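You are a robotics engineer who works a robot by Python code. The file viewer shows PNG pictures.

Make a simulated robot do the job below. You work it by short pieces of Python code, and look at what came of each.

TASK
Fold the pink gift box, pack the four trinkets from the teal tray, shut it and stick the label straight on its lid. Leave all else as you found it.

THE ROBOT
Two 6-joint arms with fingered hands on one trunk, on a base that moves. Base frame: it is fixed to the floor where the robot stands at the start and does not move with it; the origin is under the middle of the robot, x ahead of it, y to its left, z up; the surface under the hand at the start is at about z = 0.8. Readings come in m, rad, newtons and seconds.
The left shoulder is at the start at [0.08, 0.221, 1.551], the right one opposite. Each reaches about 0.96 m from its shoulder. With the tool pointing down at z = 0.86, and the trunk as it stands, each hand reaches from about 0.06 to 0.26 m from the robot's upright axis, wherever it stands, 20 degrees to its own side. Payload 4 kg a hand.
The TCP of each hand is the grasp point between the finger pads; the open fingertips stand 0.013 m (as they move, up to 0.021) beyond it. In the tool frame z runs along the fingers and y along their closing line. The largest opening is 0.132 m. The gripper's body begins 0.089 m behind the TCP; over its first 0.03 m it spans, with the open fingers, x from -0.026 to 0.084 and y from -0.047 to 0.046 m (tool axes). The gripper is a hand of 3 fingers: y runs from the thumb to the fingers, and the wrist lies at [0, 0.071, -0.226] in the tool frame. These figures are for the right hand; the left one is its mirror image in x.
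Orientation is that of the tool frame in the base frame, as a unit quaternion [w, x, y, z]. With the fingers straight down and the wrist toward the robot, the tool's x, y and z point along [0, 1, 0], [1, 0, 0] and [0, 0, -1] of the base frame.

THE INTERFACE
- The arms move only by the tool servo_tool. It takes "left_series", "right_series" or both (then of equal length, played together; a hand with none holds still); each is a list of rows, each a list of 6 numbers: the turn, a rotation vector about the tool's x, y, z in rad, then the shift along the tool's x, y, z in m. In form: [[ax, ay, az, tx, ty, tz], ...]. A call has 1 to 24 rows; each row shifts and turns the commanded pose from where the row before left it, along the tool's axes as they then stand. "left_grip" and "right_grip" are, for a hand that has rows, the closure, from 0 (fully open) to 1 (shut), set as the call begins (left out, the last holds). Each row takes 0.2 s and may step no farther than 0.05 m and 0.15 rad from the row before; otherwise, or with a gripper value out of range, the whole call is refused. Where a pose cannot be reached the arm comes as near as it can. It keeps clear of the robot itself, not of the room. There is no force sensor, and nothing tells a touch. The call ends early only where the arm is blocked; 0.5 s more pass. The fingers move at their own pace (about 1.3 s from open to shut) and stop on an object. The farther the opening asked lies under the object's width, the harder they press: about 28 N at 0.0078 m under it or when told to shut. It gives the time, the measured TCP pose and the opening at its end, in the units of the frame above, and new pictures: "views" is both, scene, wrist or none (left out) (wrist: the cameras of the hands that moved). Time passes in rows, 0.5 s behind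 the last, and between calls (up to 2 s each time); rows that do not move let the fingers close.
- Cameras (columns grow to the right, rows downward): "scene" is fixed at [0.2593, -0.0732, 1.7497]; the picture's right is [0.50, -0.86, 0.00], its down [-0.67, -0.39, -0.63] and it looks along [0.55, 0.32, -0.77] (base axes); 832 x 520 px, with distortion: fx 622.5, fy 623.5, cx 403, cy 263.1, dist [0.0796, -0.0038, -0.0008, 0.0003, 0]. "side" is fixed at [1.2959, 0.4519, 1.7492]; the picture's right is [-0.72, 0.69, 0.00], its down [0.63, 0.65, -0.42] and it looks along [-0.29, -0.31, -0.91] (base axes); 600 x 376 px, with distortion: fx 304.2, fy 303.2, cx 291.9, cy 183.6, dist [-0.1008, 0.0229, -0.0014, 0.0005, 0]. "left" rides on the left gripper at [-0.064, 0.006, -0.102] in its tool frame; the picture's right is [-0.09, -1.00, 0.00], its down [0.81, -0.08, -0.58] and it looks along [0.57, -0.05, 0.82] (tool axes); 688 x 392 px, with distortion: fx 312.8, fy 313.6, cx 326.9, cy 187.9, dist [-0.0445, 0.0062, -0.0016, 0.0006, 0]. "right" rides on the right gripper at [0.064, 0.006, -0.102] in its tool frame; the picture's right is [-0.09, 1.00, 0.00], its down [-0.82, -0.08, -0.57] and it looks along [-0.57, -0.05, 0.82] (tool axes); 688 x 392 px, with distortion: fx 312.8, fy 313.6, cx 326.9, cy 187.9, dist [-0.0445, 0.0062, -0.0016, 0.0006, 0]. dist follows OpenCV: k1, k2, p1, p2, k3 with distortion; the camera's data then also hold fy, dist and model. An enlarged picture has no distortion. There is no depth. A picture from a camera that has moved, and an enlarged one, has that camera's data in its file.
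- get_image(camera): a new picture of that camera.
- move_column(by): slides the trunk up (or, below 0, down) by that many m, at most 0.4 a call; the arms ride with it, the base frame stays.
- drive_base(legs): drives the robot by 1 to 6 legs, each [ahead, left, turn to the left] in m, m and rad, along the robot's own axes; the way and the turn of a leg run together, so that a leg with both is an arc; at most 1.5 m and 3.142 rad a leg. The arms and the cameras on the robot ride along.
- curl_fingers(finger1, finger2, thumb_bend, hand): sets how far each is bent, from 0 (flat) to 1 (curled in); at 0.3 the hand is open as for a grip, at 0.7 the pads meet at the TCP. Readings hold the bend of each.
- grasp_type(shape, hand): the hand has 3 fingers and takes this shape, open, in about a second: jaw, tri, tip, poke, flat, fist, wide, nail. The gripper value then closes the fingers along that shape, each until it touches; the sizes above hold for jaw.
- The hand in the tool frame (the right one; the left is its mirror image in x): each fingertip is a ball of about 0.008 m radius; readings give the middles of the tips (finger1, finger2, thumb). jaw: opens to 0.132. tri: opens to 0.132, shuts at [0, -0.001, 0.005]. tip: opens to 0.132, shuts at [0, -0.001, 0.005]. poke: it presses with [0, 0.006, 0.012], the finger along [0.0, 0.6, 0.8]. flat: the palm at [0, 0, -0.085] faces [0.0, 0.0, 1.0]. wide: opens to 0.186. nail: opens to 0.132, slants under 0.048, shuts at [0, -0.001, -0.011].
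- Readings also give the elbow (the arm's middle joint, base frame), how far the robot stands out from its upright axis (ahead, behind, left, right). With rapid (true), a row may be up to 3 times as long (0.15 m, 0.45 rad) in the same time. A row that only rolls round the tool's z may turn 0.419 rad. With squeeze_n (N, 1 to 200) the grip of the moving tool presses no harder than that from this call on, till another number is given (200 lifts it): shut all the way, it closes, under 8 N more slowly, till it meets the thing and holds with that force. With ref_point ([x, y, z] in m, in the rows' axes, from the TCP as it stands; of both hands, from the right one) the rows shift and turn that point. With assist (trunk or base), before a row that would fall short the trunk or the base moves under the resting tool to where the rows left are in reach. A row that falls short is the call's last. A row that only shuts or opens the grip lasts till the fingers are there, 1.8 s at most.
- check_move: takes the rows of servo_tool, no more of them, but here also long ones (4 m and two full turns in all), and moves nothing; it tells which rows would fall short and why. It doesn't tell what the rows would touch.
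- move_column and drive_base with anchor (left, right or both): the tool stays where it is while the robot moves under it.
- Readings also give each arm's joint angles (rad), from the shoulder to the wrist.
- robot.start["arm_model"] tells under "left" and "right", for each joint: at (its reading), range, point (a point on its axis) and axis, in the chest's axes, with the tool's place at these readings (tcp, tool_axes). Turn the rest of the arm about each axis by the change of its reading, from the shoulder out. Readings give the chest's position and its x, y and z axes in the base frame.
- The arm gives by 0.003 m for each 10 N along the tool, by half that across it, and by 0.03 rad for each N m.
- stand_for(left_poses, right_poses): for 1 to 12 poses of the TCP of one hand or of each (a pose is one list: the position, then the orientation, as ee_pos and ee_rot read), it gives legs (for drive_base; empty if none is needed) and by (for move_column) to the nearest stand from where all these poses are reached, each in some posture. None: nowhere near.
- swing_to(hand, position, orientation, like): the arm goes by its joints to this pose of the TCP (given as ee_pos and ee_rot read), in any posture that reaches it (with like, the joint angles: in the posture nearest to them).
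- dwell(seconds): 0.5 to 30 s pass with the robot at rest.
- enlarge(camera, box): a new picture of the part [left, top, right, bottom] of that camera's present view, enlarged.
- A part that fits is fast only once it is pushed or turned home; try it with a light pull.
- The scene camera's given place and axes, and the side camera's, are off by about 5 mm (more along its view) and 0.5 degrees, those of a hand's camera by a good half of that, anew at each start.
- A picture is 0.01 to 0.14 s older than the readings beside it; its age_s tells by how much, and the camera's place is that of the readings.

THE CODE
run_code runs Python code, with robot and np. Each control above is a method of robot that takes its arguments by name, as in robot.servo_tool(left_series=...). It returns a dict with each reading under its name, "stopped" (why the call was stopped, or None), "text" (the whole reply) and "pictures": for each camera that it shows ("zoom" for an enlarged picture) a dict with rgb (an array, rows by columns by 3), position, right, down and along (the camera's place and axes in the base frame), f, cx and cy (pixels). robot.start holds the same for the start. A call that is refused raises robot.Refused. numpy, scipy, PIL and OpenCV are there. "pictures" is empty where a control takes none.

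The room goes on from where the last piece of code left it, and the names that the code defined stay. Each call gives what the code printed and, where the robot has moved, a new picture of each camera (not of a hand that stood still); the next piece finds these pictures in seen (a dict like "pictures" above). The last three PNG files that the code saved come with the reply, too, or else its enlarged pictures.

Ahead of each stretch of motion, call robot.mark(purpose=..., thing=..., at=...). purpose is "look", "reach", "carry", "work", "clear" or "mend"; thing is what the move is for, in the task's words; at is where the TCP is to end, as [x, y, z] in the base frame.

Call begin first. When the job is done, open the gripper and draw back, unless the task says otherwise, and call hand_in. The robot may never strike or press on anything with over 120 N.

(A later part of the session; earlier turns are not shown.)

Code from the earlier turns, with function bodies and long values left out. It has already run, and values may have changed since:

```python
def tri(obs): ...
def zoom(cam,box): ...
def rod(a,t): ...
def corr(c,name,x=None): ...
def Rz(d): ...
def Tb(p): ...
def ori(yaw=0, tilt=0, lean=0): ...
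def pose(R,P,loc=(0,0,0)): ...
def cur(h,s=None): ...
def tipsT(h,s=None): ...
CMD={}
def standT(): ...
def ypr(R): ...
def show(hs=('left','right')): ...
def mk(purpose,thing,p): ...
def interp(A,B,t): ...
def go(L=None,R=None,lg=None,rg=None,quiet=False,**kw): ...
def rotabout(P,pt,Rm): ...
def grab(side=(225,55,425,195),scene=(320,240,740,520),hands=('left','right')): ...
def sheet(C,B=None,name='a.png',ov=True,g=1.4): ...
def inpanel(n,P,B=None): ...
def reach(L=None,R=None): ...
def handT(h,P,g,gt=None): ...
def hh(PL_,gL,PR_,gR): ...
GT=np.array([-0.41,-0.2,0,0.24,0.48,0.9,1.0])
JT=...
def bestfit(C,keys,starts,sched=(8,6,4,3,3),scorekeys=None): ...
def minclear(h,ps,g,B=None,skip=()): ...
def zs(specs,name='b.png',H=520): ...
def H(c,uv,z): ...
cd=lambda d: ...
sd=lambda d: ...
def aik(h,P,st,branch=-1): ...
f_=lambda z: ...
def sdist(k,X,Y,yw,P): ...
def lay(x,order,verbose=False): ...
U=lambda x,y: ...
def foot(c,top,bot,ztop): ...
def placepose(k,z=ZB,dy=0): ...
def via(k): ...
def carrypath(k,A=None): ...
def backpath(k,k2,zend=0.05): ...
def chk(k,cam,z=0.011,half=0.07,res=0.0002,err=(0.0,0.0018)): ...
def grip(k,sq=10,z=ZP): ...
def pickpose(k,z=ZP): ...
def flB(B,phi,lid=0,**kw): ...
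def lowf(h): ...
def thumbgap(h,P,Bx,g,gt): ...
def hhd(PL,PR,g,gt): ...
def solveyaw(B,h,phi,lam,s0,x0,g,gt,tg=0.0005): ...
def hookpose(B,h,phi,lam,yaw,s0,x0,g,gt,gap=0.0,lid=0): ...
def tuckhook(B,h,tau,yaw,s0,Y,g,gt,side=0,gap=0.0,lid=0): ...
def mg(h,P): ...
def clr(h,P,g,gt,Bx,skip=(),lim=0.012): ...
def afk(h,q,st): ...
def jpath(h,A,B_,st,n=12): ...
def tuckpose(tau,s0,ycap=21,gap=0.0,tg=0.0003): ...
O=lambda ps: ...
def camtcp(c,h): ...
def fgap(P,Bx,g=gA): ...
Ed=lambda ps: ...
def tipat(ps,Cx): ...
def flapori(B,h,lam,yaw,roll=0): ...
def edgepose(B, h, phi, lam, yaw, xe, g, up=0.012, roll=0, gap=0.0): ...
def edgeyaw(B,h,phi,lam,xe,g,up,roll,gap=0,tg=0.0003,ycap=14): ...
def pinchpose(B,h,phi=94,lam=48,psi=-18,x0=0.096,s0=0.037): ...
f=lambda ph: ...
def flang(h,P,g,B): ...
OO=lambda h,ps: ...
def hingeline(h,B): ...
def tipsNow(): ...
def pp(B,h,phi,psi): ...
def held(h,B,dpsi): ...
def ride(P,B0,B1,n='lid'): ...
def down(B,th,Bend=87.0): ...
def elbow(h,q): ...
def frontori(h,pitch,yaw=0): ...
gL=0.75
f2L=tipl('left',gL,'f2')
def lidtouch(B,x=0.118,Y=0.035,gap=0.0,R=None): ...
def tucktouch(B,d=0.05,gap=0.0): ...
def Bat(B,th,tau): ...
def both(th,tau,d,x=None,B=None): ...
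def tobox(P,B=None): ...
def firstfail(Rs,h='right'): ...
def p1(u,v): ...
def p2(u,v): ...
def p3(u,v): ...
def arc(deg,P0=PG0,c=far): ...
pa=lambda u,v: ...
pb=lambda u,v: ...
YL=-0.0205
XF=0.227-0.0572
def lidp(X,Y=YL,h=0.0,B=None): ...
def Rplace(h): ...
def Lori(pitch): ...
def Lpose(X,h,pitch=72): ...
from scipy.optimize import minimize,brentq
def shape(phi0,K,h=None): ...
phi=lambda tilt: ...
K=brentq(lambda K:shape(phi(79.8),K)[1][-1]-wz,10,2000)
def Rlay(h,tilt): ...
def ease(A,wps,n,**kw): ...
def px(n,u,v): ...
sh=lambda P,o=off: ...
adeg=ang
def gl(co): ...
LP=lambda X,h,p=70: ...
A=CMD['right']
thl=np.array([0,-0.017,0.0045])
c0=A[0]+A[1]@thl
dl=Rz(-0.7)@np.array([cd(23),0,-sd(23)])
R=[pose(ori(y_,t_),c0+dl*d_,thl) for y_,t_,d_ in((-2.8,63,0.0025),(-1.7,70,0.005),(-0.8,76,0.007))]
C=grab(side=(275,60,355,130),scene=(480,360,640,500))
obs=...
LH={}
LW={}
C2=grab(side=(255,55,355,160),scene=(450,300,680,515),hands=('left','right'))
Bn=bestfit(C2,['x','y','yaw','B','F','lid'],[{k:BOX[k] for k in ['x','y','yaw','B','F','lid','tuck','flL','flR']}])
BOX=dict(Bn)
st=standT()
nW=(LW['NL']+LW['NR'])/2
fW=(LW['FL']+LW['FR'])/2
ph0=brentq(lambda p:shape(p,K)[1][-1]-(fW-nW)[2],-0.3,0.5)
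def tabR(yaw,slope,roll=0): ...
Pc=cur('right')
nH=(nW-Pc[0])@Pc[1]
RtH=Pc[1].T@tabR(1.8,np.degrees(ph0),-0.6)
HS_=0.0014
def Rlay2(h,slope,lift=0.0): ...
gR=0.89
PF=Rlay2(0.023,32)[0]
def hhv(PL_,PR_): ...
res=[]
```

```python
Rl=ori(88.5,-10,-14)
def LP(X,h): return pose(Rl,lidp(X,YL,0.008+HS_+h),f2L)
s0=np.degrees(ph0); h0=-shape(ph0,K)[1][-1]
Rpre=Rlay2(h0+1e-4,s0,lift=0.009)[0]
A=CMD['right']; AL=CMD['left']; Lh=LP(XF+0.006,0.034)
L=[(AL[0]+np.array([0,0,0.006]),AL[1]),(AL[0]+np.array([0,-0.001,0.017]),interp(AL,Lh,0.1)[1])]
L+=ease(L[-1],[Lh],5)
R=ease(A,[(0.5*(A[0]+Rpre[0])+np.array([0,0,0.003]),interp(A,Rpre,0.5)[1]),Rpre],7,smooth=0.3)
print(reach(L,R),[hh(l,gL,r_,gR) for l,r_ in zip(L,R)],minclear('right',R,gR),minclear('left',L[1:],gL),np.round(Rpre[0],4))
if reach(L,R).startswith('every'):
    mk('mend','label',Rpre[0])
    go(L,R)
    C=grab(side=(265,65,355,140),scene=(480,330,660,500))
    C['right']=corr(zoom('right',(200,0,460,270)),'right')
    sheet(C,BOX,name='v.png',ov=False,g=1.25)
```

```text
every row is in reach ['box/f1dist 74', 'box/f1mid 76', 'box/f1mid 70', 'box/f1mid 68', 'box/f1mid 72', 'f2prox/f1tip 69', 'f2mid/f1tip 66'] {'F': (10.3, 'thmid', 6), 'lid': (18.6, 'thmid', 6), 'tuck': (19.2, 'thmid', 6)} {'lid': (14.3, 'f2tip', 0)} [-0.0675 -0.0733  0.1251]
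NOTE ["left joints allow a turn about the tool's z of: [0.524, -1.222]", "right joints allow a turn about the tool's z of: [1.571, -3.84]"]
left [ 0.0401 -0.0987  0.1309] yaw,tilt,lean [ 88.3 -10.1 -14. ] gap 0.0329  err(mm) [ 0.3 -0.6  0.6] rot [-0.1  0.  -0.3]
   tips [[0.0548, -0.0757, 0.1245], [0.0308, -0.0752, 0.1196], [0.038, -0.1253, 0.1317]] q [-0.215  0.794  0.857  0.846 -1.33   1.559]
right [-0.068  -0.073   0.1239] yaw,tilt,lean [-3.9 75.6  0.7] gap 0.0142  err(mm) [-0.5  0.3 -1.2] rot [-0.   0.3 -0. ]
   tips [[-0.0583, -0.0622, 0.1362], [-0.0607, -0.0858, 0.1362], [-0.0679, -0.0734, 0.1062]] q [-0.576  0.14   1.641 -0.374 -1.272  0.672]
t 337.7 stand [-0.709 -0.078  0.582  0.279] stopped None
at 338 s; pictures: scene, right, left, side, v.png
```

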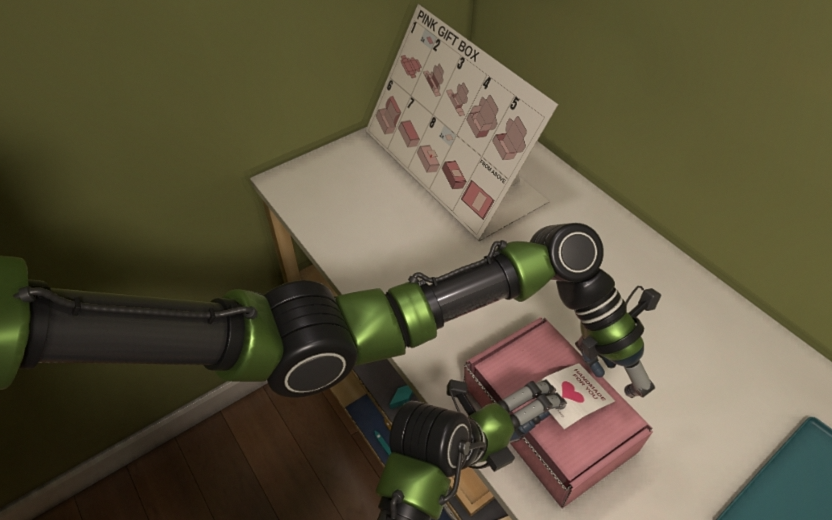

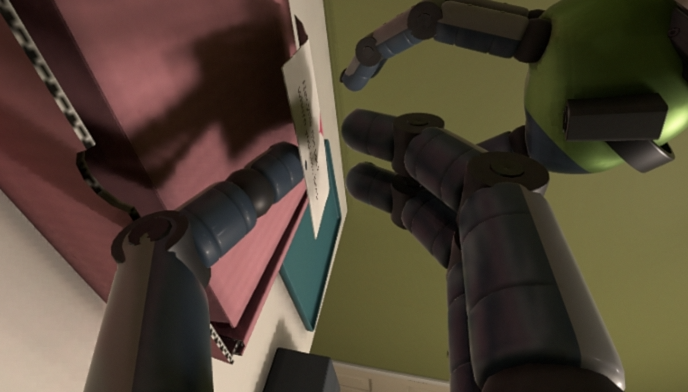

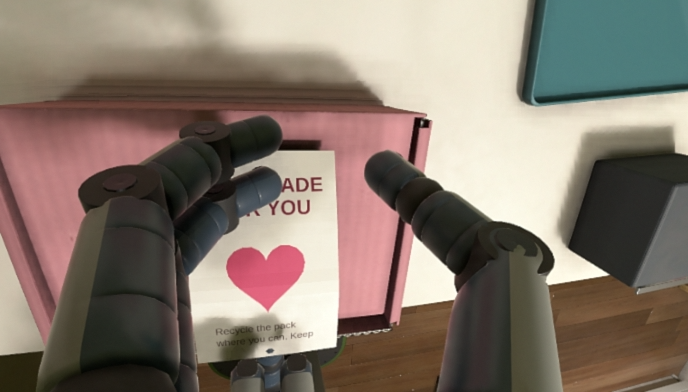

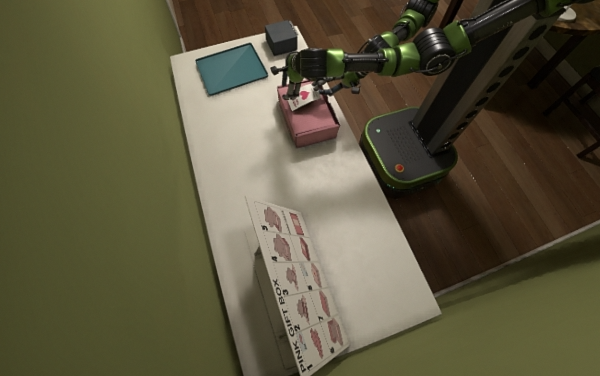

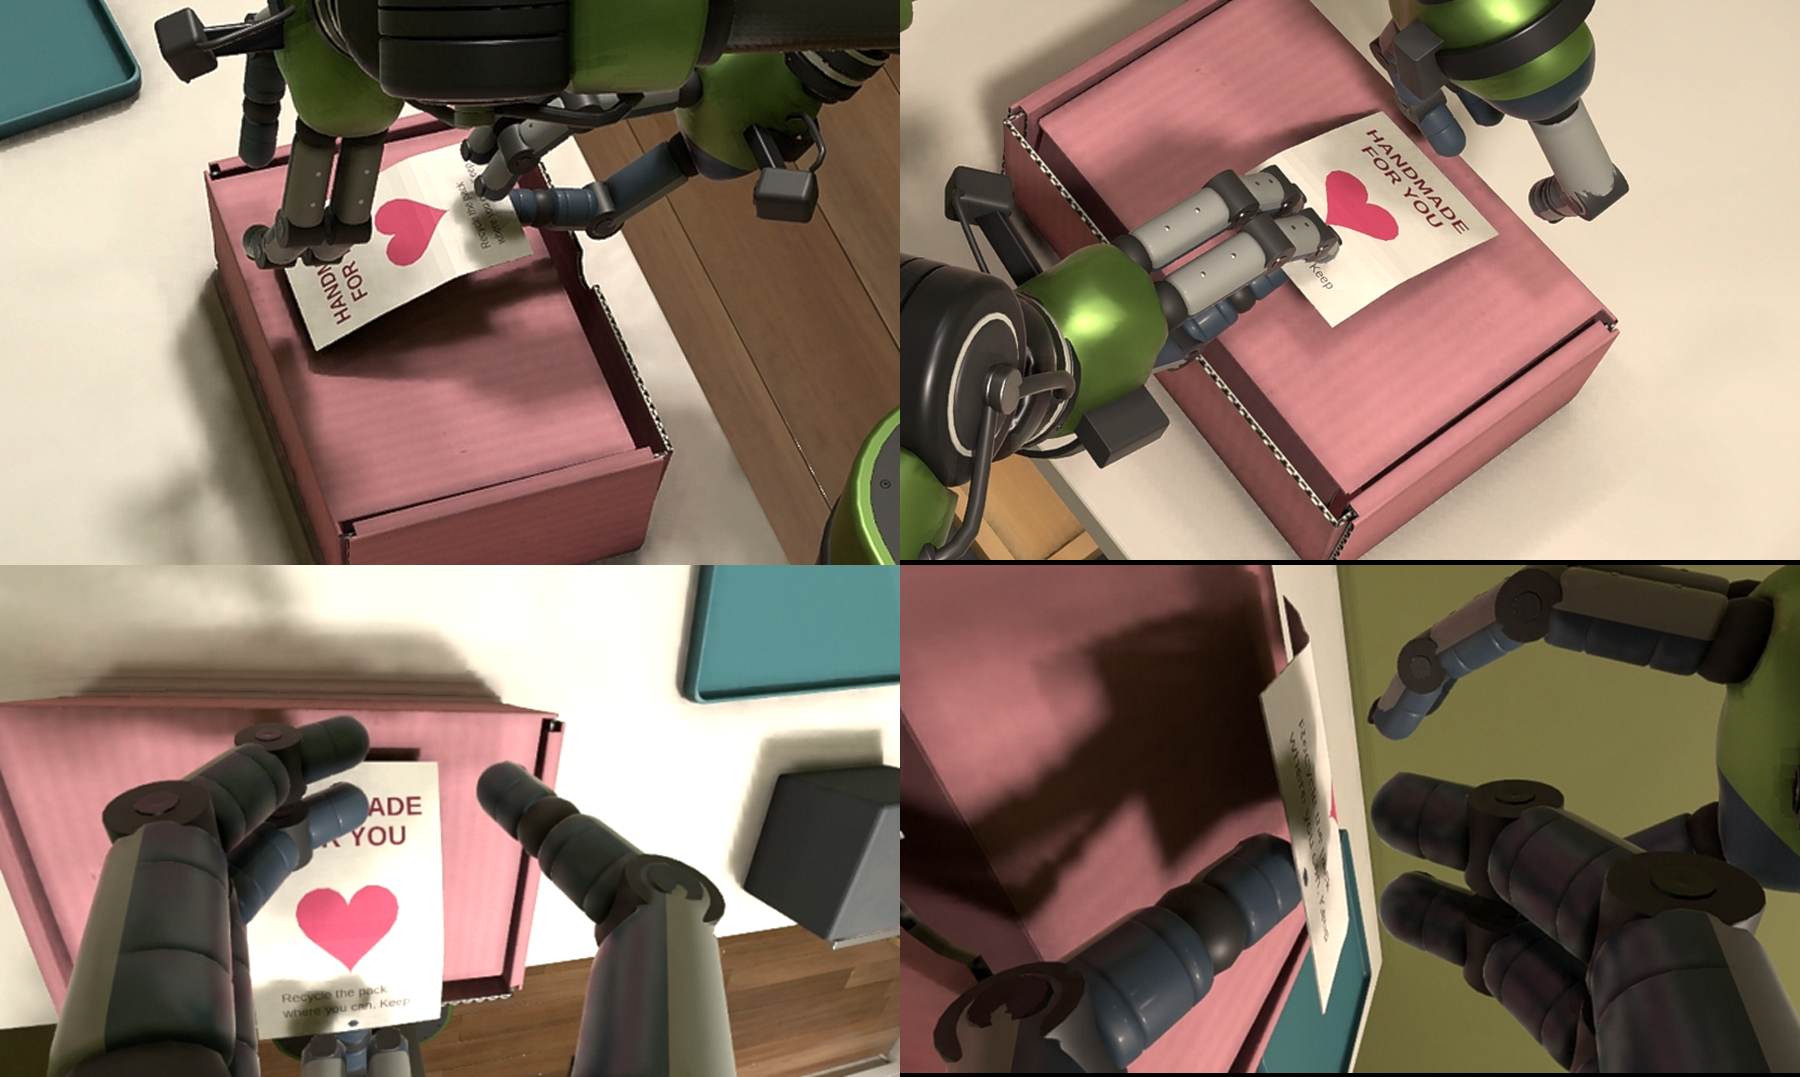

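```python
Bn=bestfit(C,['x','y','yaw','B','F','lid'],[{k:BOX[k] for k in ['x','y','yaw','B','F','lid','tuck','flL','flR']}])
obs={'FL':[px('side',316,350),px('scene',482,111),px('right',384,29)],'FR':[px('scene',598,236),px('left',438,197)],
     'NL':[px('side',532,254),px('right',360,129)],'NR':[px('scene',433,327),px('right',423,448),px('left',440,455)]}
LQ={}
for k,o in obs.items():
    p,res=tri(o); p=Tb(p); LQ[k]=inpanel('lid',p,BOX); print(k,np.round(p,4),'lid',np.round(LQ[k],4),[r_.tolist() for r_ in res])
print('sides',adeg((LQ['NL']-LQ['FL'])[:2]),adeg((LQ['NR']-LQ['FR'])[:2]),'ends',adeg((LQ['FL']-LQ['FR'])[:2])-90,adeg((LQ['NL']-LQ['NR'])[:2])-90,'far mid',(LQ['FL']+LQ['FR'])/2,XF,YL)
# scene camera alone: far edge of the label against the lid's back edge
c=C['scene']; f=lambda u,v,z:H(c,px('scene',u,v)[1],z)
print('label far edge',adeg((f(482,111,0.0845)-f(598,236,0.0845))[:2])-90,'label side',adeg((f(598,236,0.0845)-f(433,327,0.1155))[:2]),'lid back',adeg((f(396,0,0.0775)-f(713,316,0.0775))[:2])-90,'lid front',adeg((f(140,124,0.0725)-f(438,492,0.0725))[:2])-90)
```

```text
{'x': -0.0243, 'y': -0.0532, 'yaw': -1.5, 'B': 86.6, 'F': 85.4, 'lid': 94.5} n [525, 594, 422, 121] med 0.76
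FL [ 0.0387 -0.0369  0.0841] lid [ 0.1704  0.0175 -0.0111] [[0.1, 1.2], [-0.5, 0.8], [2.1, 1.1]]
FR [ 0.0358 -0.1137  0.0846] lid [ 0.1713 -0.0594 -0.0115] [[1.1, 0.4], [-0.9, 0.4]]
NL [-0.069  -0.0337  0.1156] lid [ 0.2768  0.018  -0.0464] [[0.3, 1.3], [3.1, 3.2]]
NR [-0.0718 -0.1102  0.1162] lid [ 0.2778 -0.0586 -0.047 ] [[-0.3, 2.0], [4.0, 1.0], [-1.9, -1.6]]
sides 0.30654256722287887 0.4523076893215351 ends 0.7344319659564746 0.6909236723930974 far mid [ 0.1709 -0.021  -0.0113] 0.1698 -0.0205
label far edge -2.545239033444787 label side -2.038982126207193 lid back -0.25661482515381806 lid front -2.3286215973067357
at 338 s; pictures: none, as the robot has not moved
```

```python
cfar=lidp(XF)
fix=lambda P:(lambda Q:(Q[0]+np.array([0.001,0.0003,0.0005]),Q[1]))(rotabout(P,cfar,Rz(0.5)))
R=[fix(Rlay2(h0+1e-4,s0,lift=l_)[0]) for l_ in(0.005,0.0015)]+[fix(Rlay2(h,s)[0]) for h,s in((0.0315,7),(0.0305,14),(0.028,21),(0.0245,27),(0.021,32))]
L=[LP(XF+0.006,h) for h in(0.033,0.031,0.027,0.022,0.016,0.010,0.005)]
L+=[LP(XF+d,h) for d,h in((0.006,0.0005),(0.006,-0.003),(0.012,-0.0035),(0.021,-0.0035),(0.030,-0.0035),(0.038,-0.004))]
R+=[R[-1]]*(len(L)-len(R))
print(reach(L,R),[hh(l,gL,r_,gR) for l,r_ in zip(L,R)][-4:],minclear('right',R,gR))
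if reach(L,R).startswith('every'):
    mk('work','label: lay it and press it on the lid',L[-1][0])
    go(L,R)
    print([np.round(inpanel('lid',p,BOX),4).tolist() for p in tipsT('left')])
    C=grab(side=(265,65,355,140),scene=(480,330,660,500))
    C['right']=corr(zoom('right',(200,0,460,270)),'right')
    sheet(C,BOX,name='w.png',ov=False,g=1.25)
```

```text
every row is in reach ['box/f1prox 31', 'box/f1prox 25', 'box/f2prox 19', 'box/f2prox 15'] {'F': (3.2, 'thmid', 1), 'lid': (10.9, 'thtip', 12), 'tuck': (12.1, 'thmid', 1)}
NOTE ["left joints allow a turn about the tool's z of: [0.873, -0.698]", "right joints allow a turn about the tool's z of: [2.269, -0.349]"]
left [ 0.0119 -0.0981  0.0959] yaw,tilt,lean [ 88.3 -10.2 -14.3] gap 0.032  err(mm) [ 2.6 -0.7  4.8] rot [-0.2 -0.2 -0.3]
   tips [[0.0266, -0.0752, 0.0896], [0.0027, -0.0774, 0.085], [0.0097, -0.1247, 0.0967]] q [-0.223  0.681  0.958  0.846 -1.312  1.552]
right [-0.0632 -0.0736  0.1036] yaw,tilt,lean [-3.7 45.2 -0.8] gap 0.0142  err(mm) [-0.1  0.3 -0.4] rot [-0.1  0.  -0.3]
   tips [[-0.0486, -0.0628, 0.1094], [-0.0506, -0.0865, 0.1104], [-0.0721, -0.0738, 0.0883]] q [-0.468  0.382  1.492 -0.061 -1.801  0.52 ]
t 341.1 stand [-0.71  -0.078  0.582  0.279] stopped None
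[[0.1813, -0.0212, -0.0169], [0.2053, -0.0239, -0.0132], [0.1967, -0.0711, -0.0246]]
at 341 s; pictures: scene, right, left, side, w.png
```

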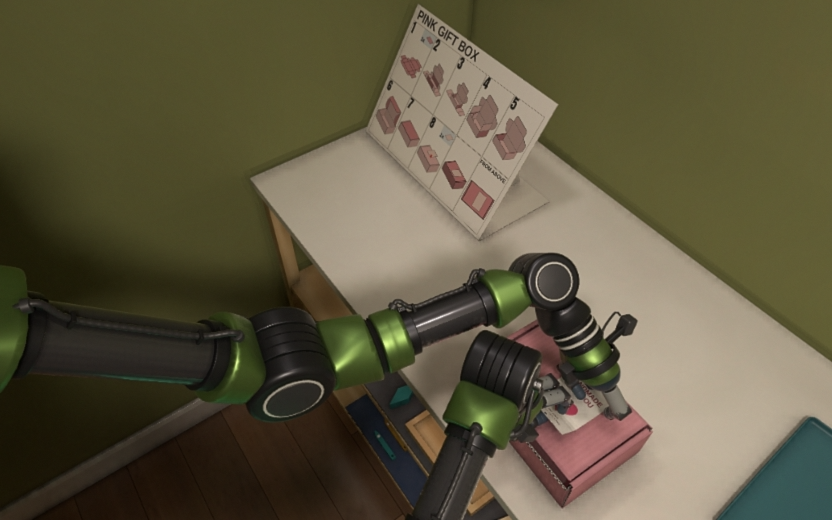

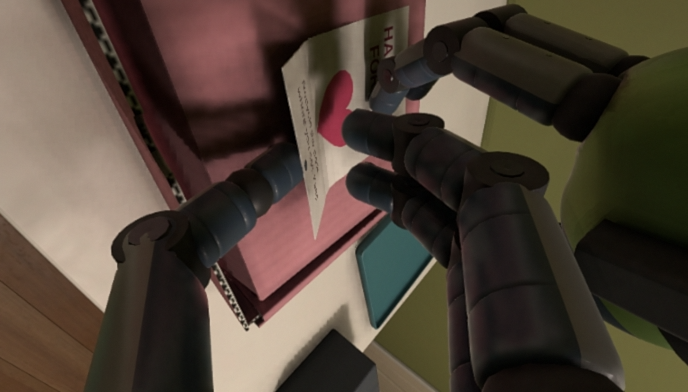

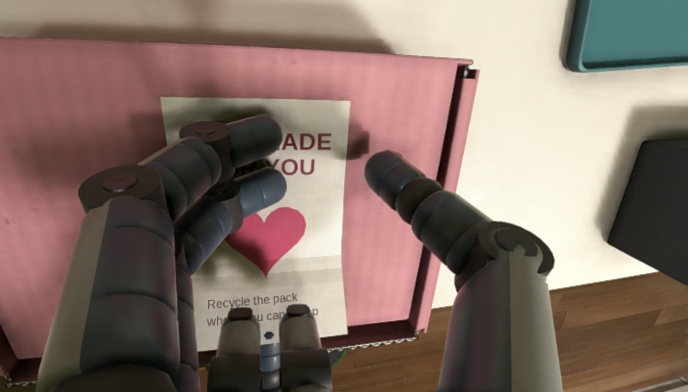

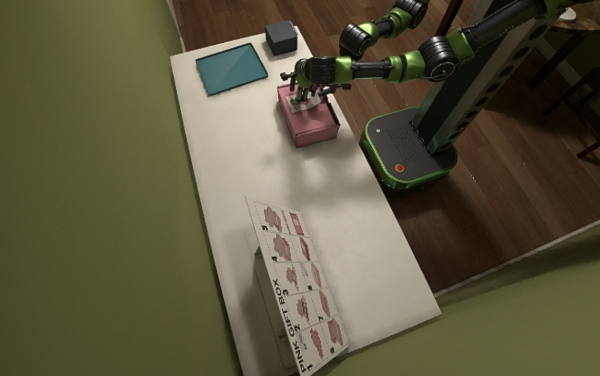

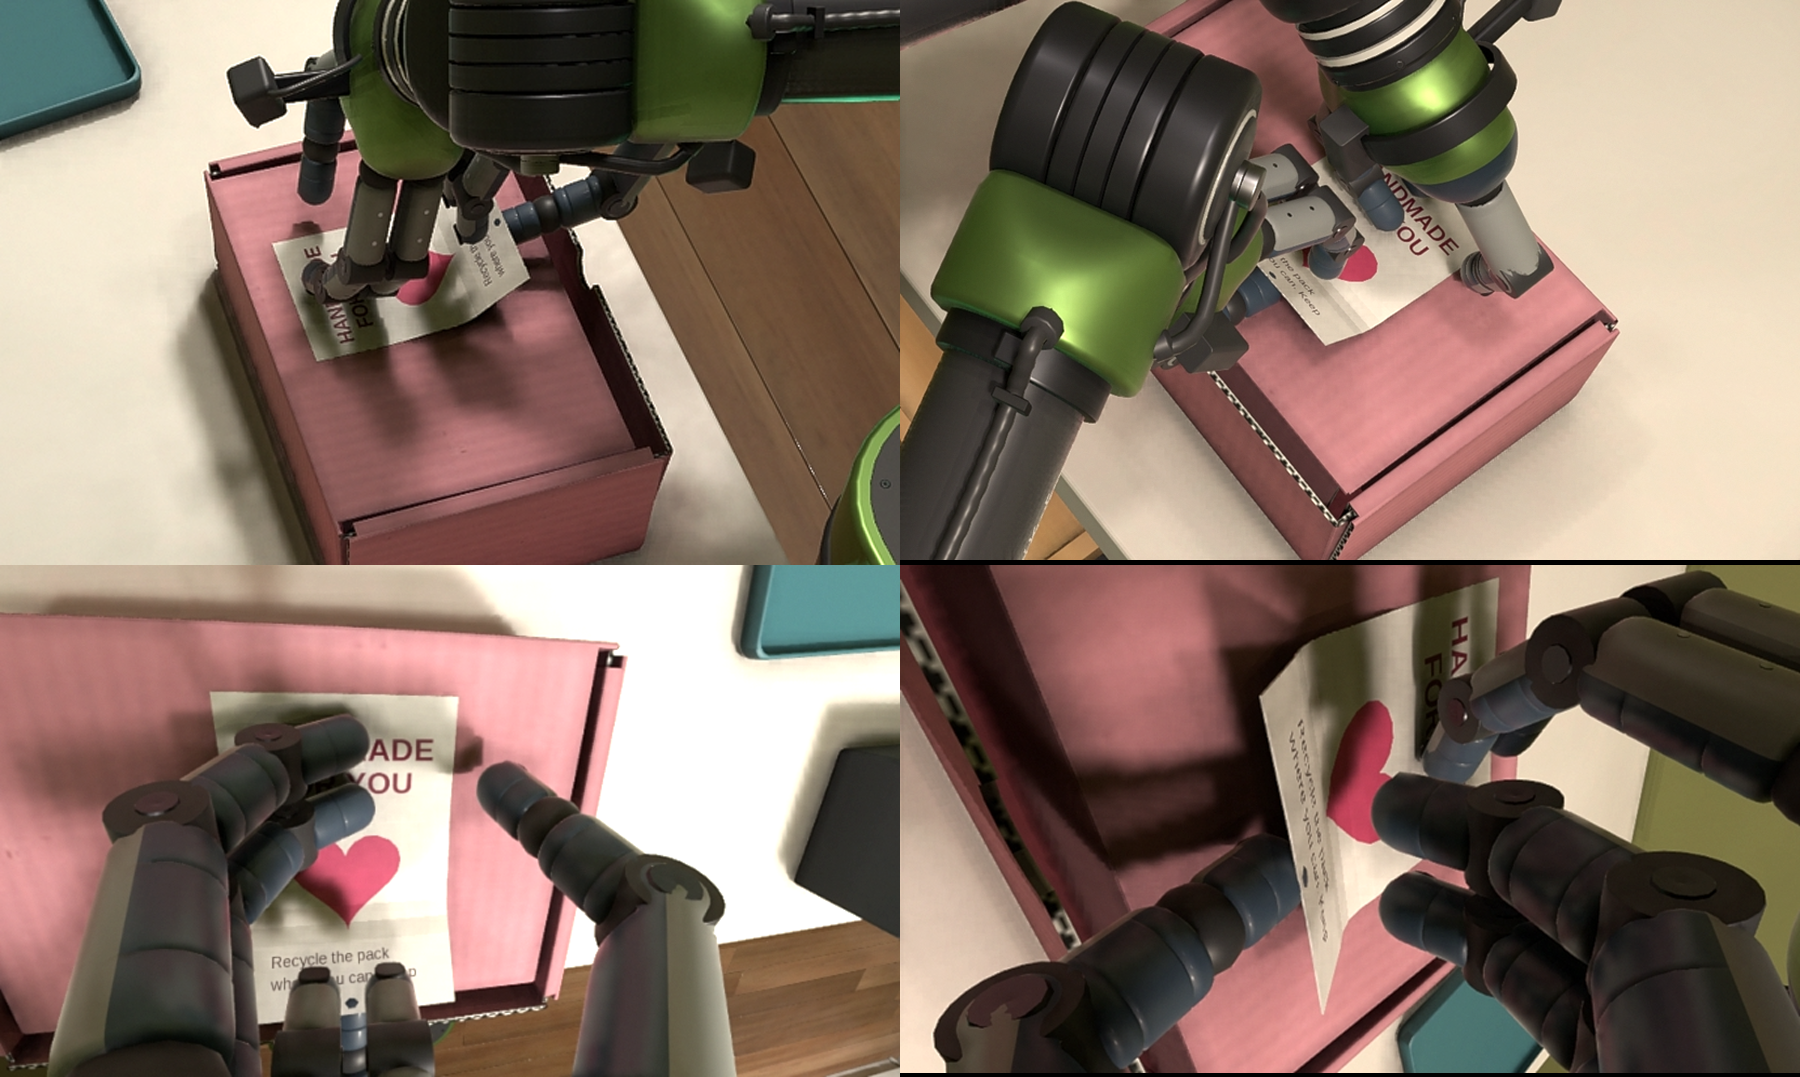

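```python
c=C['left']; f=lambda u,v,z:H(c,px('left',u,v)[1],z)
a_,b_=f(210,126,0.0765),f(458,132,0.0765); print('far edge',adeg((a_-b_)[:2])-90,np.round(inpanel('lid',(a_+b_)/2,BOX),4),'lid back',adeg((f(0,48,0.0775)-f(617,80,0.0775))[:2])-90)
A=CMD['right']; u=Rz(BOX['yaw'])@np.array([-1.0,0,0])
R=[(A[0]+u*d+np.array([0,0,dz]),A[1]) for d,dz in((0.002,-0.001),(0.004,-0.002),(0.006,-0.003),(0.008,-0.003),(0.010,-0.003))]
print(reach(None,R),minclear('right',R,gR))
mk('clear','label',R[-1][0])
go(None,R); show(['left'])
C=grab(side=(265,65,355,140),scene=(480,330,660,500))
C['right']=corr(zoom('right',(200,0,460,270)),'right')
sheet(C,BOX,name='x.png',ov=False,g=1.25)
```

```text
far edge -1.6823711776574015 [ 0.1723 -0.0209 -0.0035] lid back -1.7120438575882986
every row is in reach {'F': (4.7, 'thmid', 4), 'lid': (8.1, 'thtip', 2), 'tuck': (10.1, 'thdist', 4)}
NOTE ["right joints allow a turn about the tool's z of: [2.269, -0.349]"]
right [-0.0729 -0.072   0.1   ] yaw,tilt,lean [-3.7 45.3 -0.8] gap 0.0148  err(mm) [ 0.2  1.7 -1. ] rot [-0.2 -0.  -0.3]
   tips [[-0.0582, -0.0613, 0.1058], [-0.0603, -0.085, 0.1068], [-0.082, -0.0712, 0.0862]] q [-0.476  0.358  1.517 -0.061 -1.801  0.529]
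t 342.8 stand [-0.711 -0.079  0.582  0.279] stopped None
left [ 0.0105 -0.0987  0.0952] yaw,tilt,lean [ 88.3 -10.1 -14.1] gap 0.0332  err(mm) [ 1.2 -1.3  4.1] rot [-0.1 -0.1 -0.3]
   tips [[0.0251, -0.0757, 0.0889], [0.0016, -0.0751, 0.0834], [0.0083, -0.1252, 0.096]] q [-0.225  0.681  0.96   0.846 -1.314  1.557]
t 342.8 stand [-0.711 -0.079  0.582  0.279] stopped None
at 343 s; pictures: scene, right, side, x.png
```

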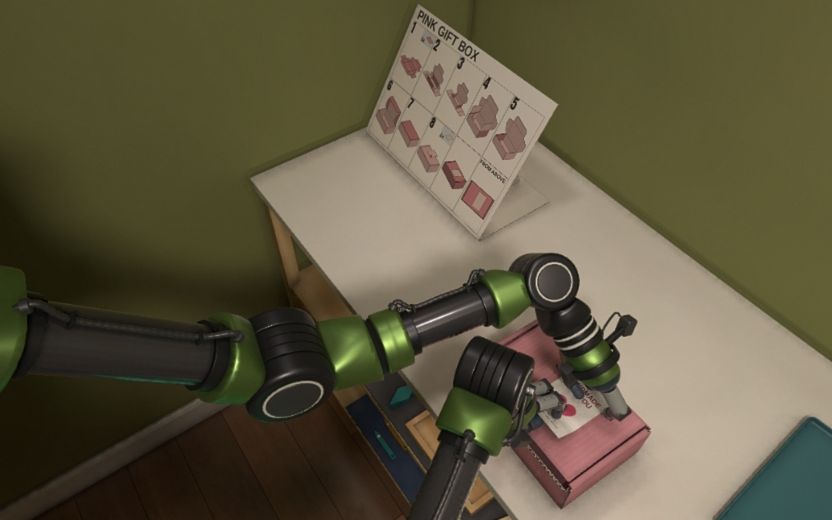

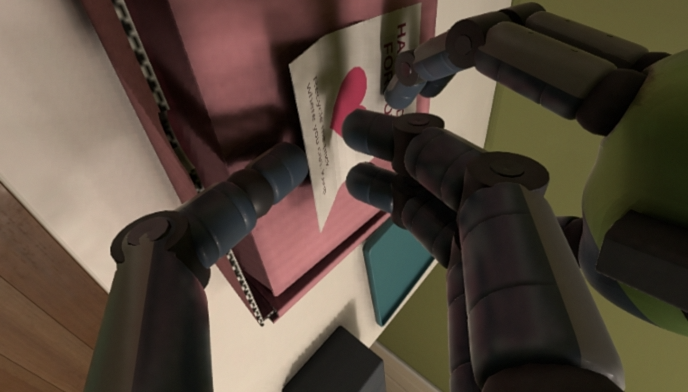

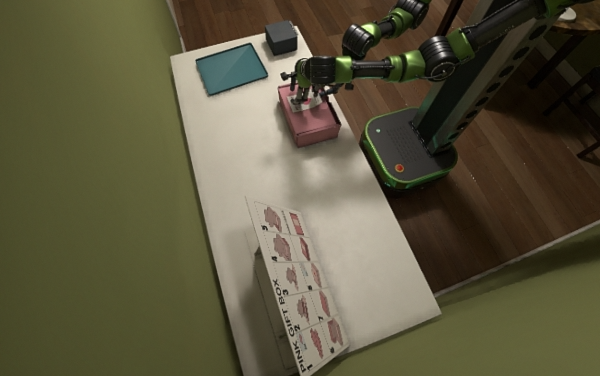

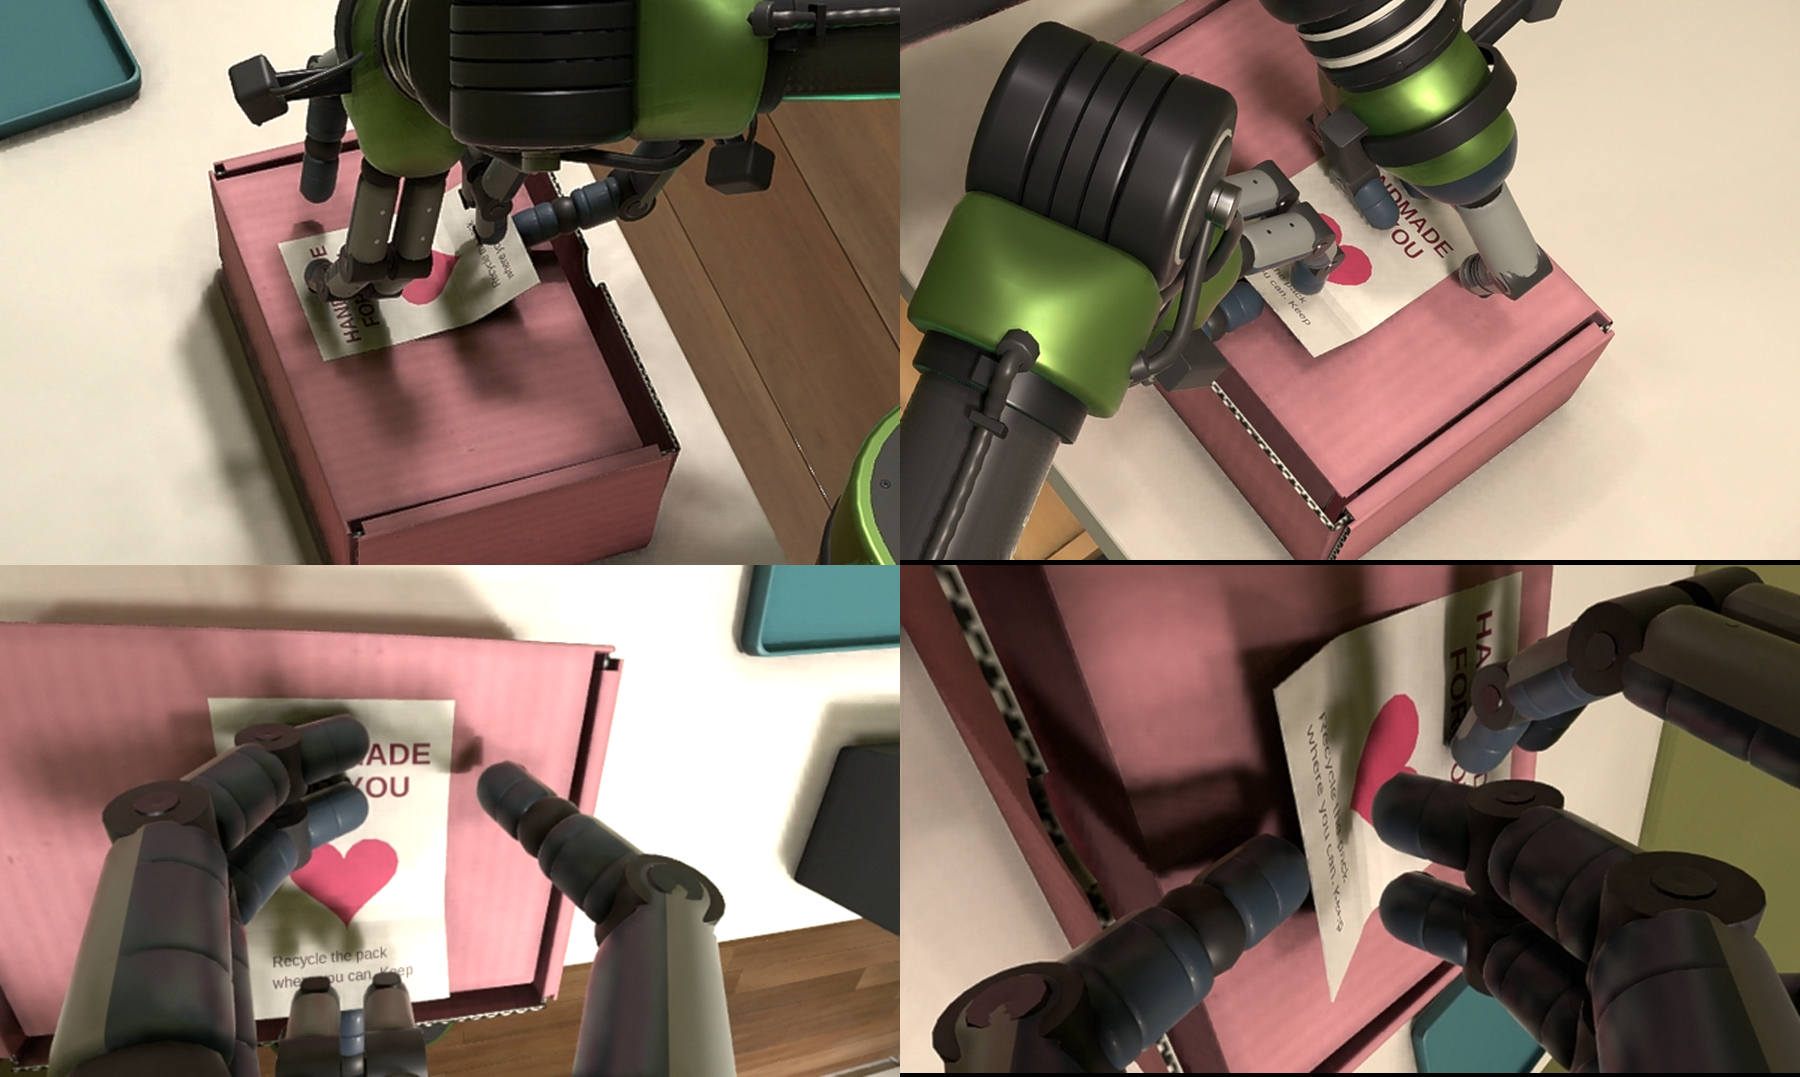

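```python
obs={'NL':[px('side',540,281),px('right',373,123)],'NR':[px('scene',415,358),px('right',432,437),px('left',448,433)]}
LQ={}
for k,o in obs.items():
    p,res=tri(o); p=Tb(p); LQ[k]=p; print(k,np.round(p,4),'hand',np.round((p-cur('right')[0])@cur('right')[1],4),[r_.tolist() for r_ in res])
m=(LQ['NL']+LQ['NR'])/2; print(m-tipsT('right')[2],np.linalg.norm((m-tipsT('right')[2])[[0,2]]))
Z=zs([('right',(265,130,345,190),2.2),('left',(230,320,320,372),1.8),('side',(305,85,329,103),1.5),('scene',(520,405,565,440),1.8)],H=480,name='y.png')
```

```text
NL [-0.0755 -0.034   0.0938] hand [ 0.0378 -0.0076  0.0003] [[0.6, 1.0], [2.6, 2.9]]
NR [-0.077  -0.1101  0.0936] hand [-0.0382 -0.0061  0.0037] [[-1.2, 0.1], [0.8, -1.0], [1.0, -0.1]]
[ 0.0057 -0.0008  0.0075] 0.009389972501987422
at 343 s; pictures: y.png
```

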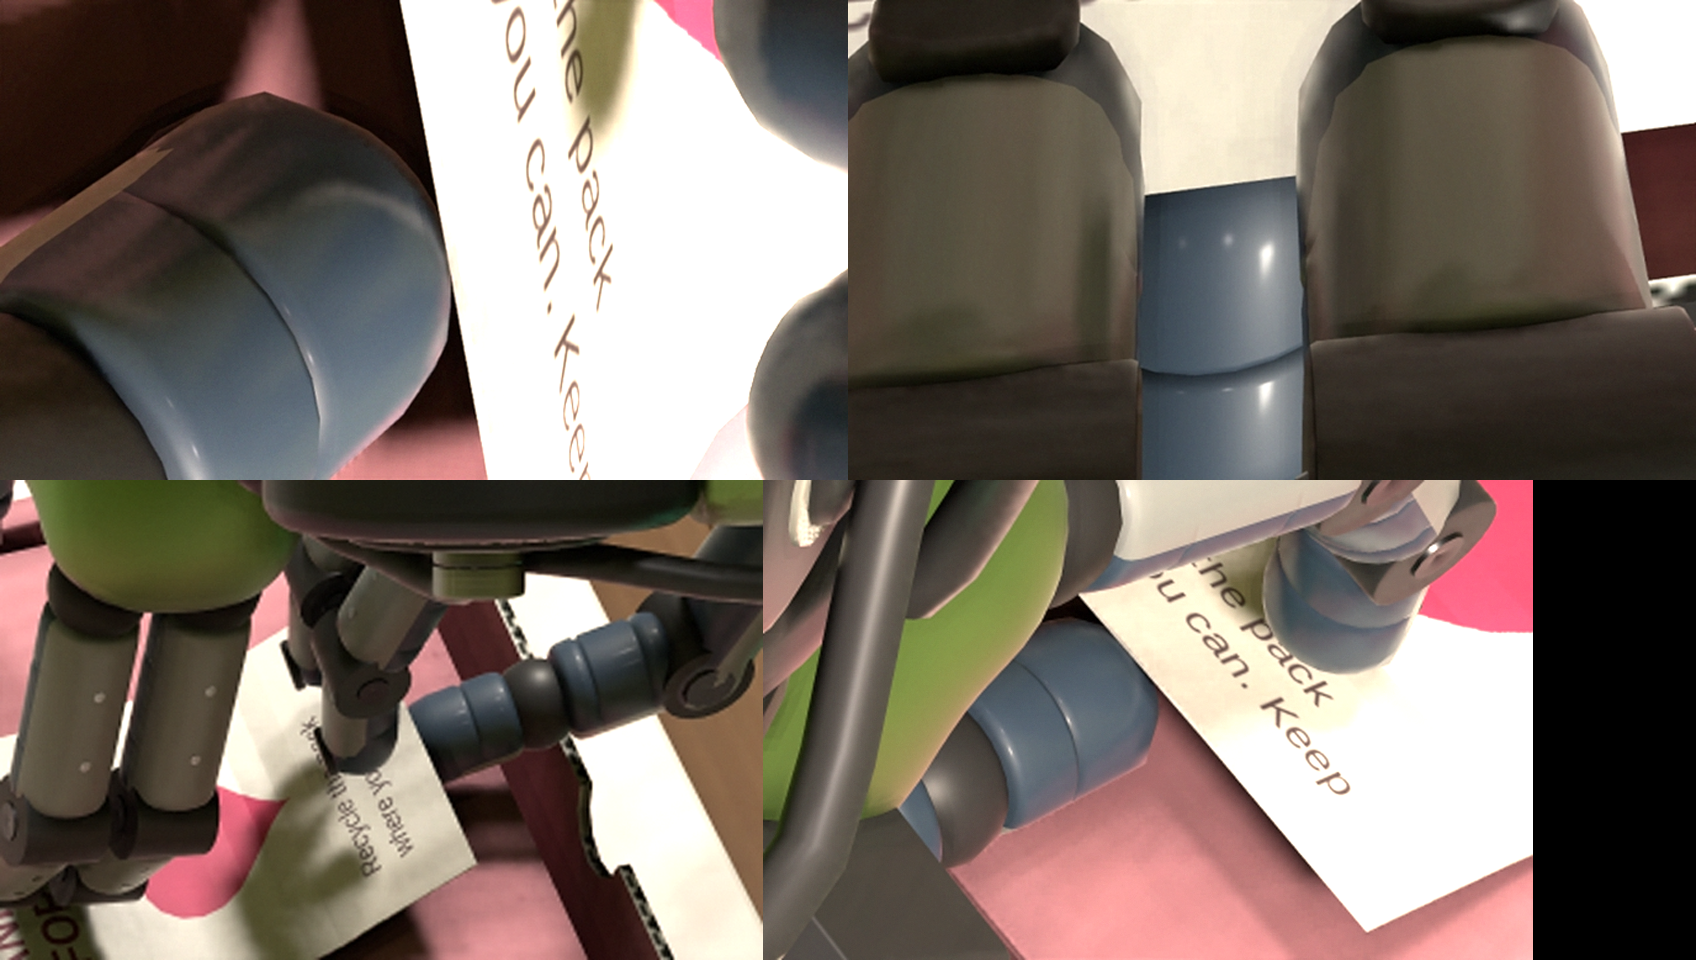

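```python
A=CMD['right']; AL=CMD['left']
R=[(A[0]+u*d+np.array([0,0,dz]),A[1]) for d,dz in((0.001,0),(0.003,0),(0.006,0),(0.009,0.0005),(0.012,0.001))]
L=[(AL[0]+np.array([0,0,-0.002]),AL[1])]*len(R)
print(reach(L,R),minclear('right',R,gR,dict(BOX,x=BOX['x']-0.0035)))
go(L,R)
C=grab(side=(265,65,355,140),scene=(480,330,660,500))
C['right']=corr(zoom('right',(200,0,460,270)),'right')
sheet(C,BOX,name='z.png',ov=False,g=1.25)
```

```text
every row is in reach {'F': (4.4, 'thmid', 2), 'lid': (8.2, 'thtip', 0), 'tuck': (9.9, 'thdist', 2)}
NOTE ["left joints allow a turn about the tool's z of: [0.873, -0.698]", "right joints allow a turn about the tool's z of: [2.269, -0.349]"]
left [ 0.0106 -0.0983  0.0954] yaw,tilt,lean [ 88.4  -9.9 -13.9] gap 0.0324  err(mm) [ 1.3 -0.9  6.3] rot [ 0.1  0.1 -0. ]
   tips [[0.0252, -0.0752, 0.0891], [0.0017, -0.0756, 0.0835], [0.0086, -0.1248, 0.0961]] q [-0.225  0.684  0.953  0.845 -1.314  1.557]
right [-0.0856 -0.0734  0.1031] yaw,tilt,lean [-3.7 45.2 -0.8] gap 0.0139  err(mm) [-0.5  0.   1.1] rot [-0.1  0.  -0.3]
   tips [[-0.0709, -0.0626, 0.1089], [-0.073, -0.0863, 0.1099], [-0.0947, -0.0726, 0.0894]] q [-0.487  0.33   1.564 -0.063 -1.82   0.538]
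t 344.3 stand [-0.711 -0.077  0.582  0.279] stopped None
at 344 s; pictures: scene, right, side, z.png
```

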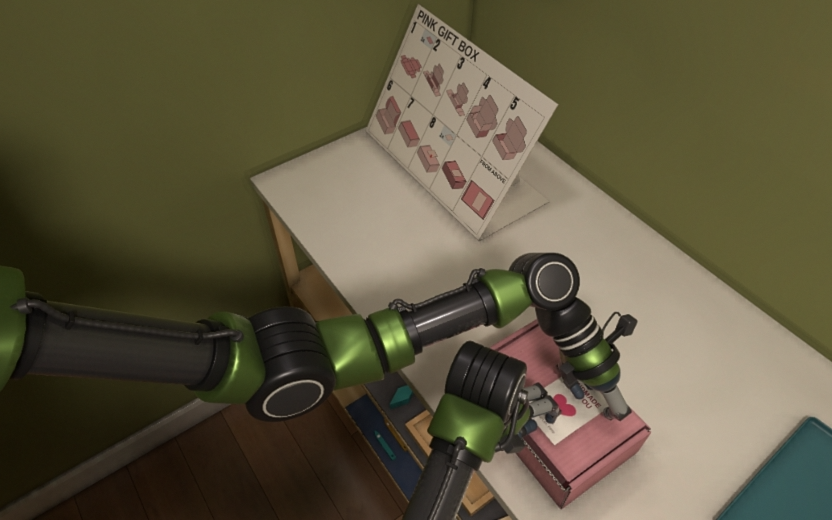

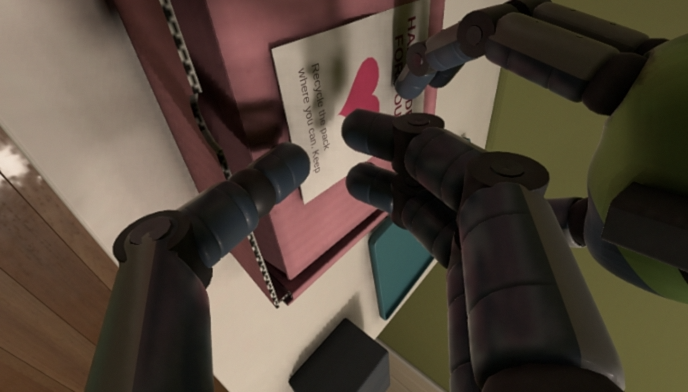

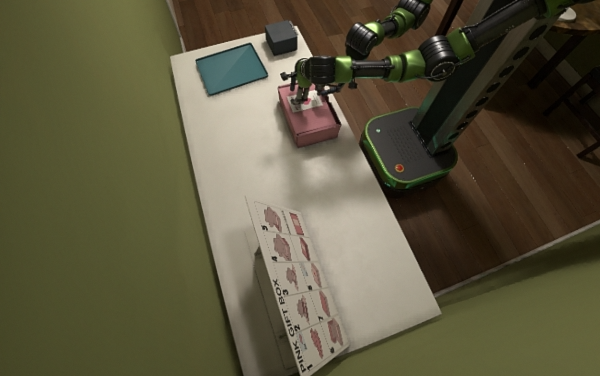

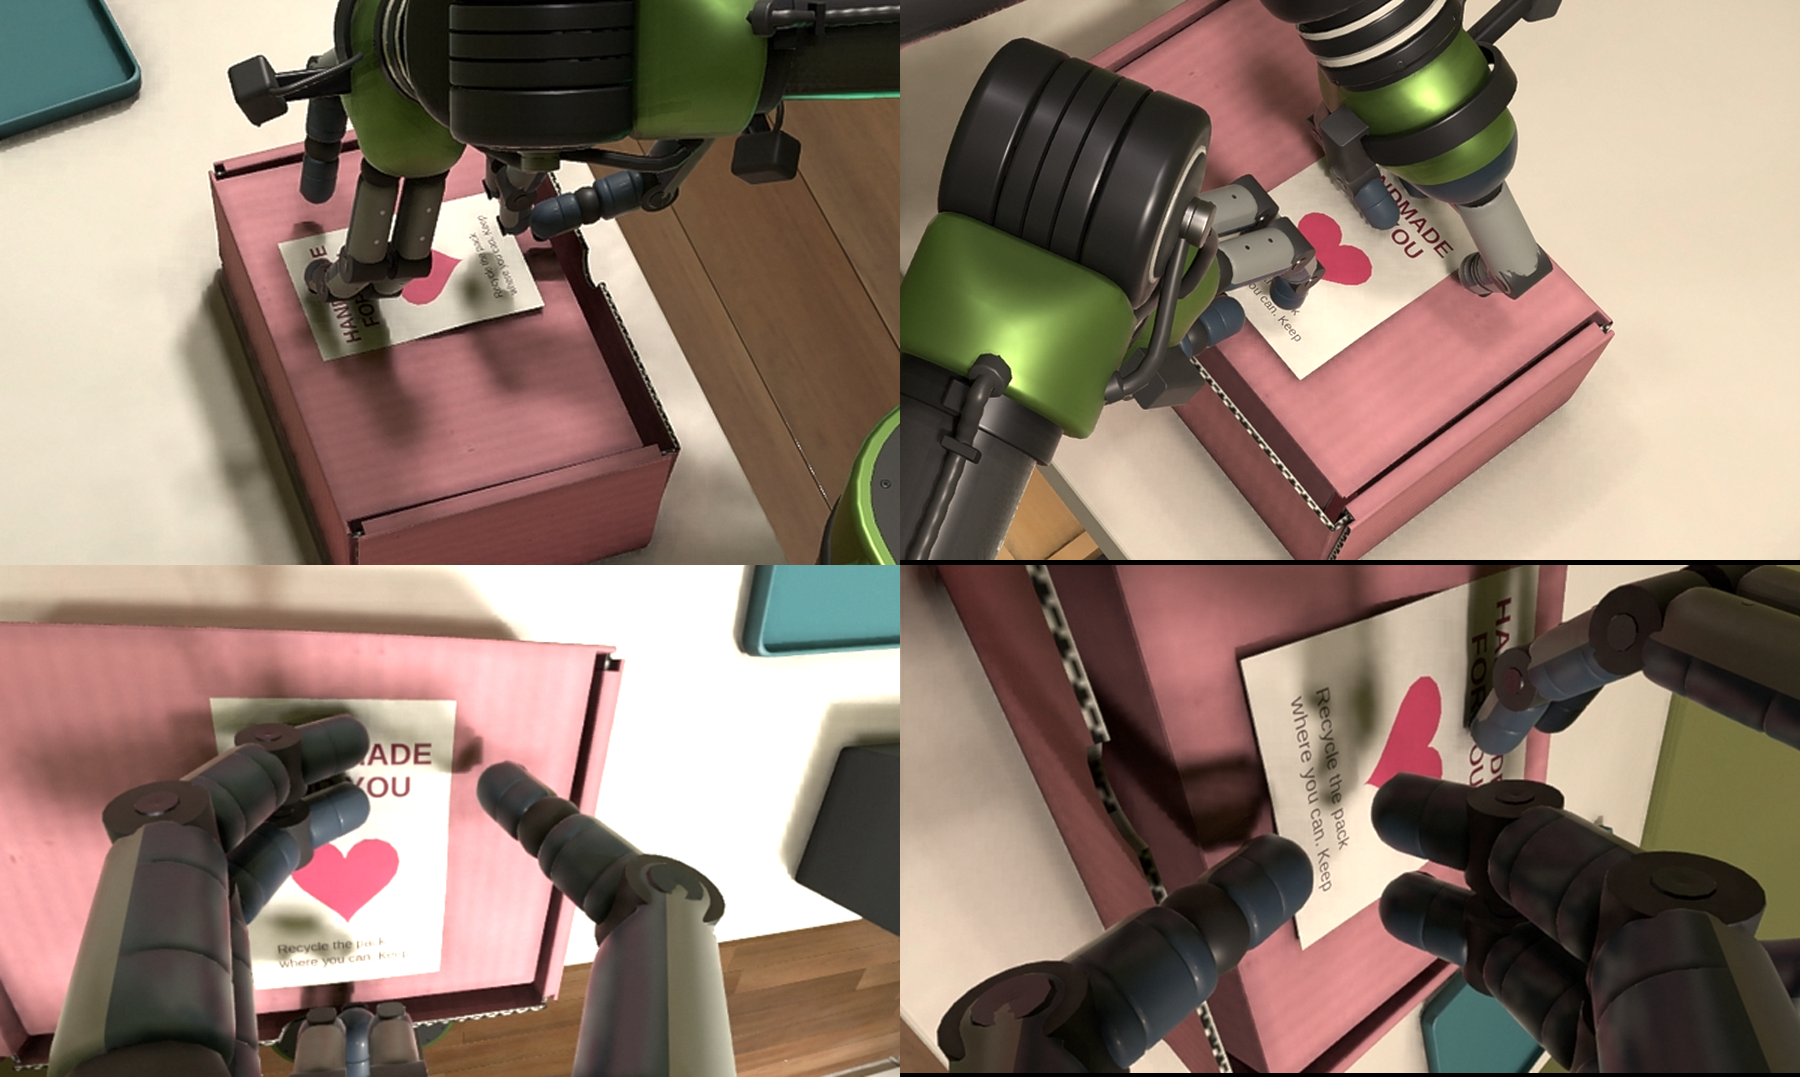

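```python
Bn=bestfit(C,['x','y','yaw','B','F','lid'],[dict({k:BOX[k] for k in ['y','yaw','B','F','lid','tuck','flL','flR']},x=BOX['x']-0.0035)])
BOX=dict(BOX,x=BOX['x']-0.0035,y=Bn['y'],yaw=Bn['yaw'])
q_=inpanel('lid',tipsT('left')[1],BOX); print(q_)
c=C['left']; f=lambda u,v,z:H(c,px('left',u,v)[1],z)
print('far',np.round(inpanel('lid',(f(210,133,0.0765)+f(456,136,0.0765))/2,BOX),4),'NR',np.round(inpanel('lid',f(439,405,0.0755),BOX),4))
A=CMD['right']
Rend=(np.array([-0.19,-0.19,0.17]),ori(-8,58))
R=ease(A,[(A[0]+np.array([-0.022,-0.003,0.022]),A[1]),(A[0]+np.array([-0.06,-0.035,0.05]),interp(A,Rend,0.45)[1]),Rend],9,smooth=0.4)
Xs=[0.207,0.212,0.220,0.230,0.241,0.252,0.262,0.271,0.278,0.2825]
hsq=[-0.005,-0.004]+[-0.0033]*8
L=[LP(X,h) for X,h in zip(Xs,hsq)]; R+=[R[-1]]*(len(L)-len(R))
print(reach(L,R),[hh(l,gL,r_,gR) for l,r_ in zip(L,R)],minclear('right',R,gR),minclear('left',[LP(0.2825,0)],gL))
if reach(L,R).startswith('every'):
    mk('work','label: smooth it down on the lid',L[-1][0])
    go(L,R)
    print([np.round(inpanel('lid',p,BOX),4).tolist() for p in tipsT('left')])
    C=grab(side=(265,65,355,150),scene=(460,320,670,510))
    sheet(C,BOX,name='a1.png',ov=False,g=1.25)
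```

```text
{'x': -0.0272, 'y': -0.0528, 'yaw': -1.3, 'B': 86.8, 'F': 85.1, 'lid': 94.2} n [491, 392, 276, 245] med 0.76
[ 0.2029 -0.0221 -0.0115]
far [ 0.1715 -0.0211 -0.0035] NR [ 0.2842 -0.059  -0.0065]
every row is in reach ['box/f1prox 26', 'box/f1prox 25', 'box/f1mid 28', 'box/f1mid 36', 'box/f1mid 50', 'palm/f1dist 68', 'palm/f1dist 79', 'palm/f1tip 84', 'palm/f1tip 86', 'palm/f1tip 83'] {'F': (10.5, 'thdist', 0), 'lid': (15.6, 'thtip', 0), 'tuck': (16.2, 'thtip', 0)} {'lid': (2.0, 'f2tip', 0), 'tuck': (13.4, 'f2tip', 0)}
NOTE ["left joints allow a turn about the tool's z of: [1.222, -1.047]", "right joints allow a turn about the tool's z of: [2.094, -3.665]"]
left [-0.0677 -0.0972  0.0927] yaw,tilt,lean [ 88.1 -10.2 -14.3] gap 0.0333  err(mm) [ 1.2 -1.5  3.5] rot [-0.2 -0.3 -0.4]
   tips [[-0.053, -0.0743, 0.0864], [-0.0764, -0.0745, 0.0806], [-0.0699, -0.1238, 0.0935]] q [-0.253  0.431  1.365  0.813 -1.398  1.691]
right [-0.1888 -0.1901  0.1701] yaw,tilt,lean [-8.1 58.1  0.1] gap 0.0138  err(mm) [ 1.2 -0.1  0.1] rot [ 0.1 -0.1 -0.1]
   tips [[-0.1751, -0.1804, 0.179], [-0.1792, -0.2038, 0.1795], [-0.1946, -0.1889, 0.1547]] q [-0.417 -0.091  2.206 -0.173 -1.841  0.496]
t 346.8 stand [-0.711 -0.078  0.582  0.279] stopped None
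[[0.2574, -0.022, -0.0164], [0.281, -0.0228, -0.0115], [0.273, -0.0719, -0.0241]]
at 347 s; pictures: scene, right, left, side, a1.png
```

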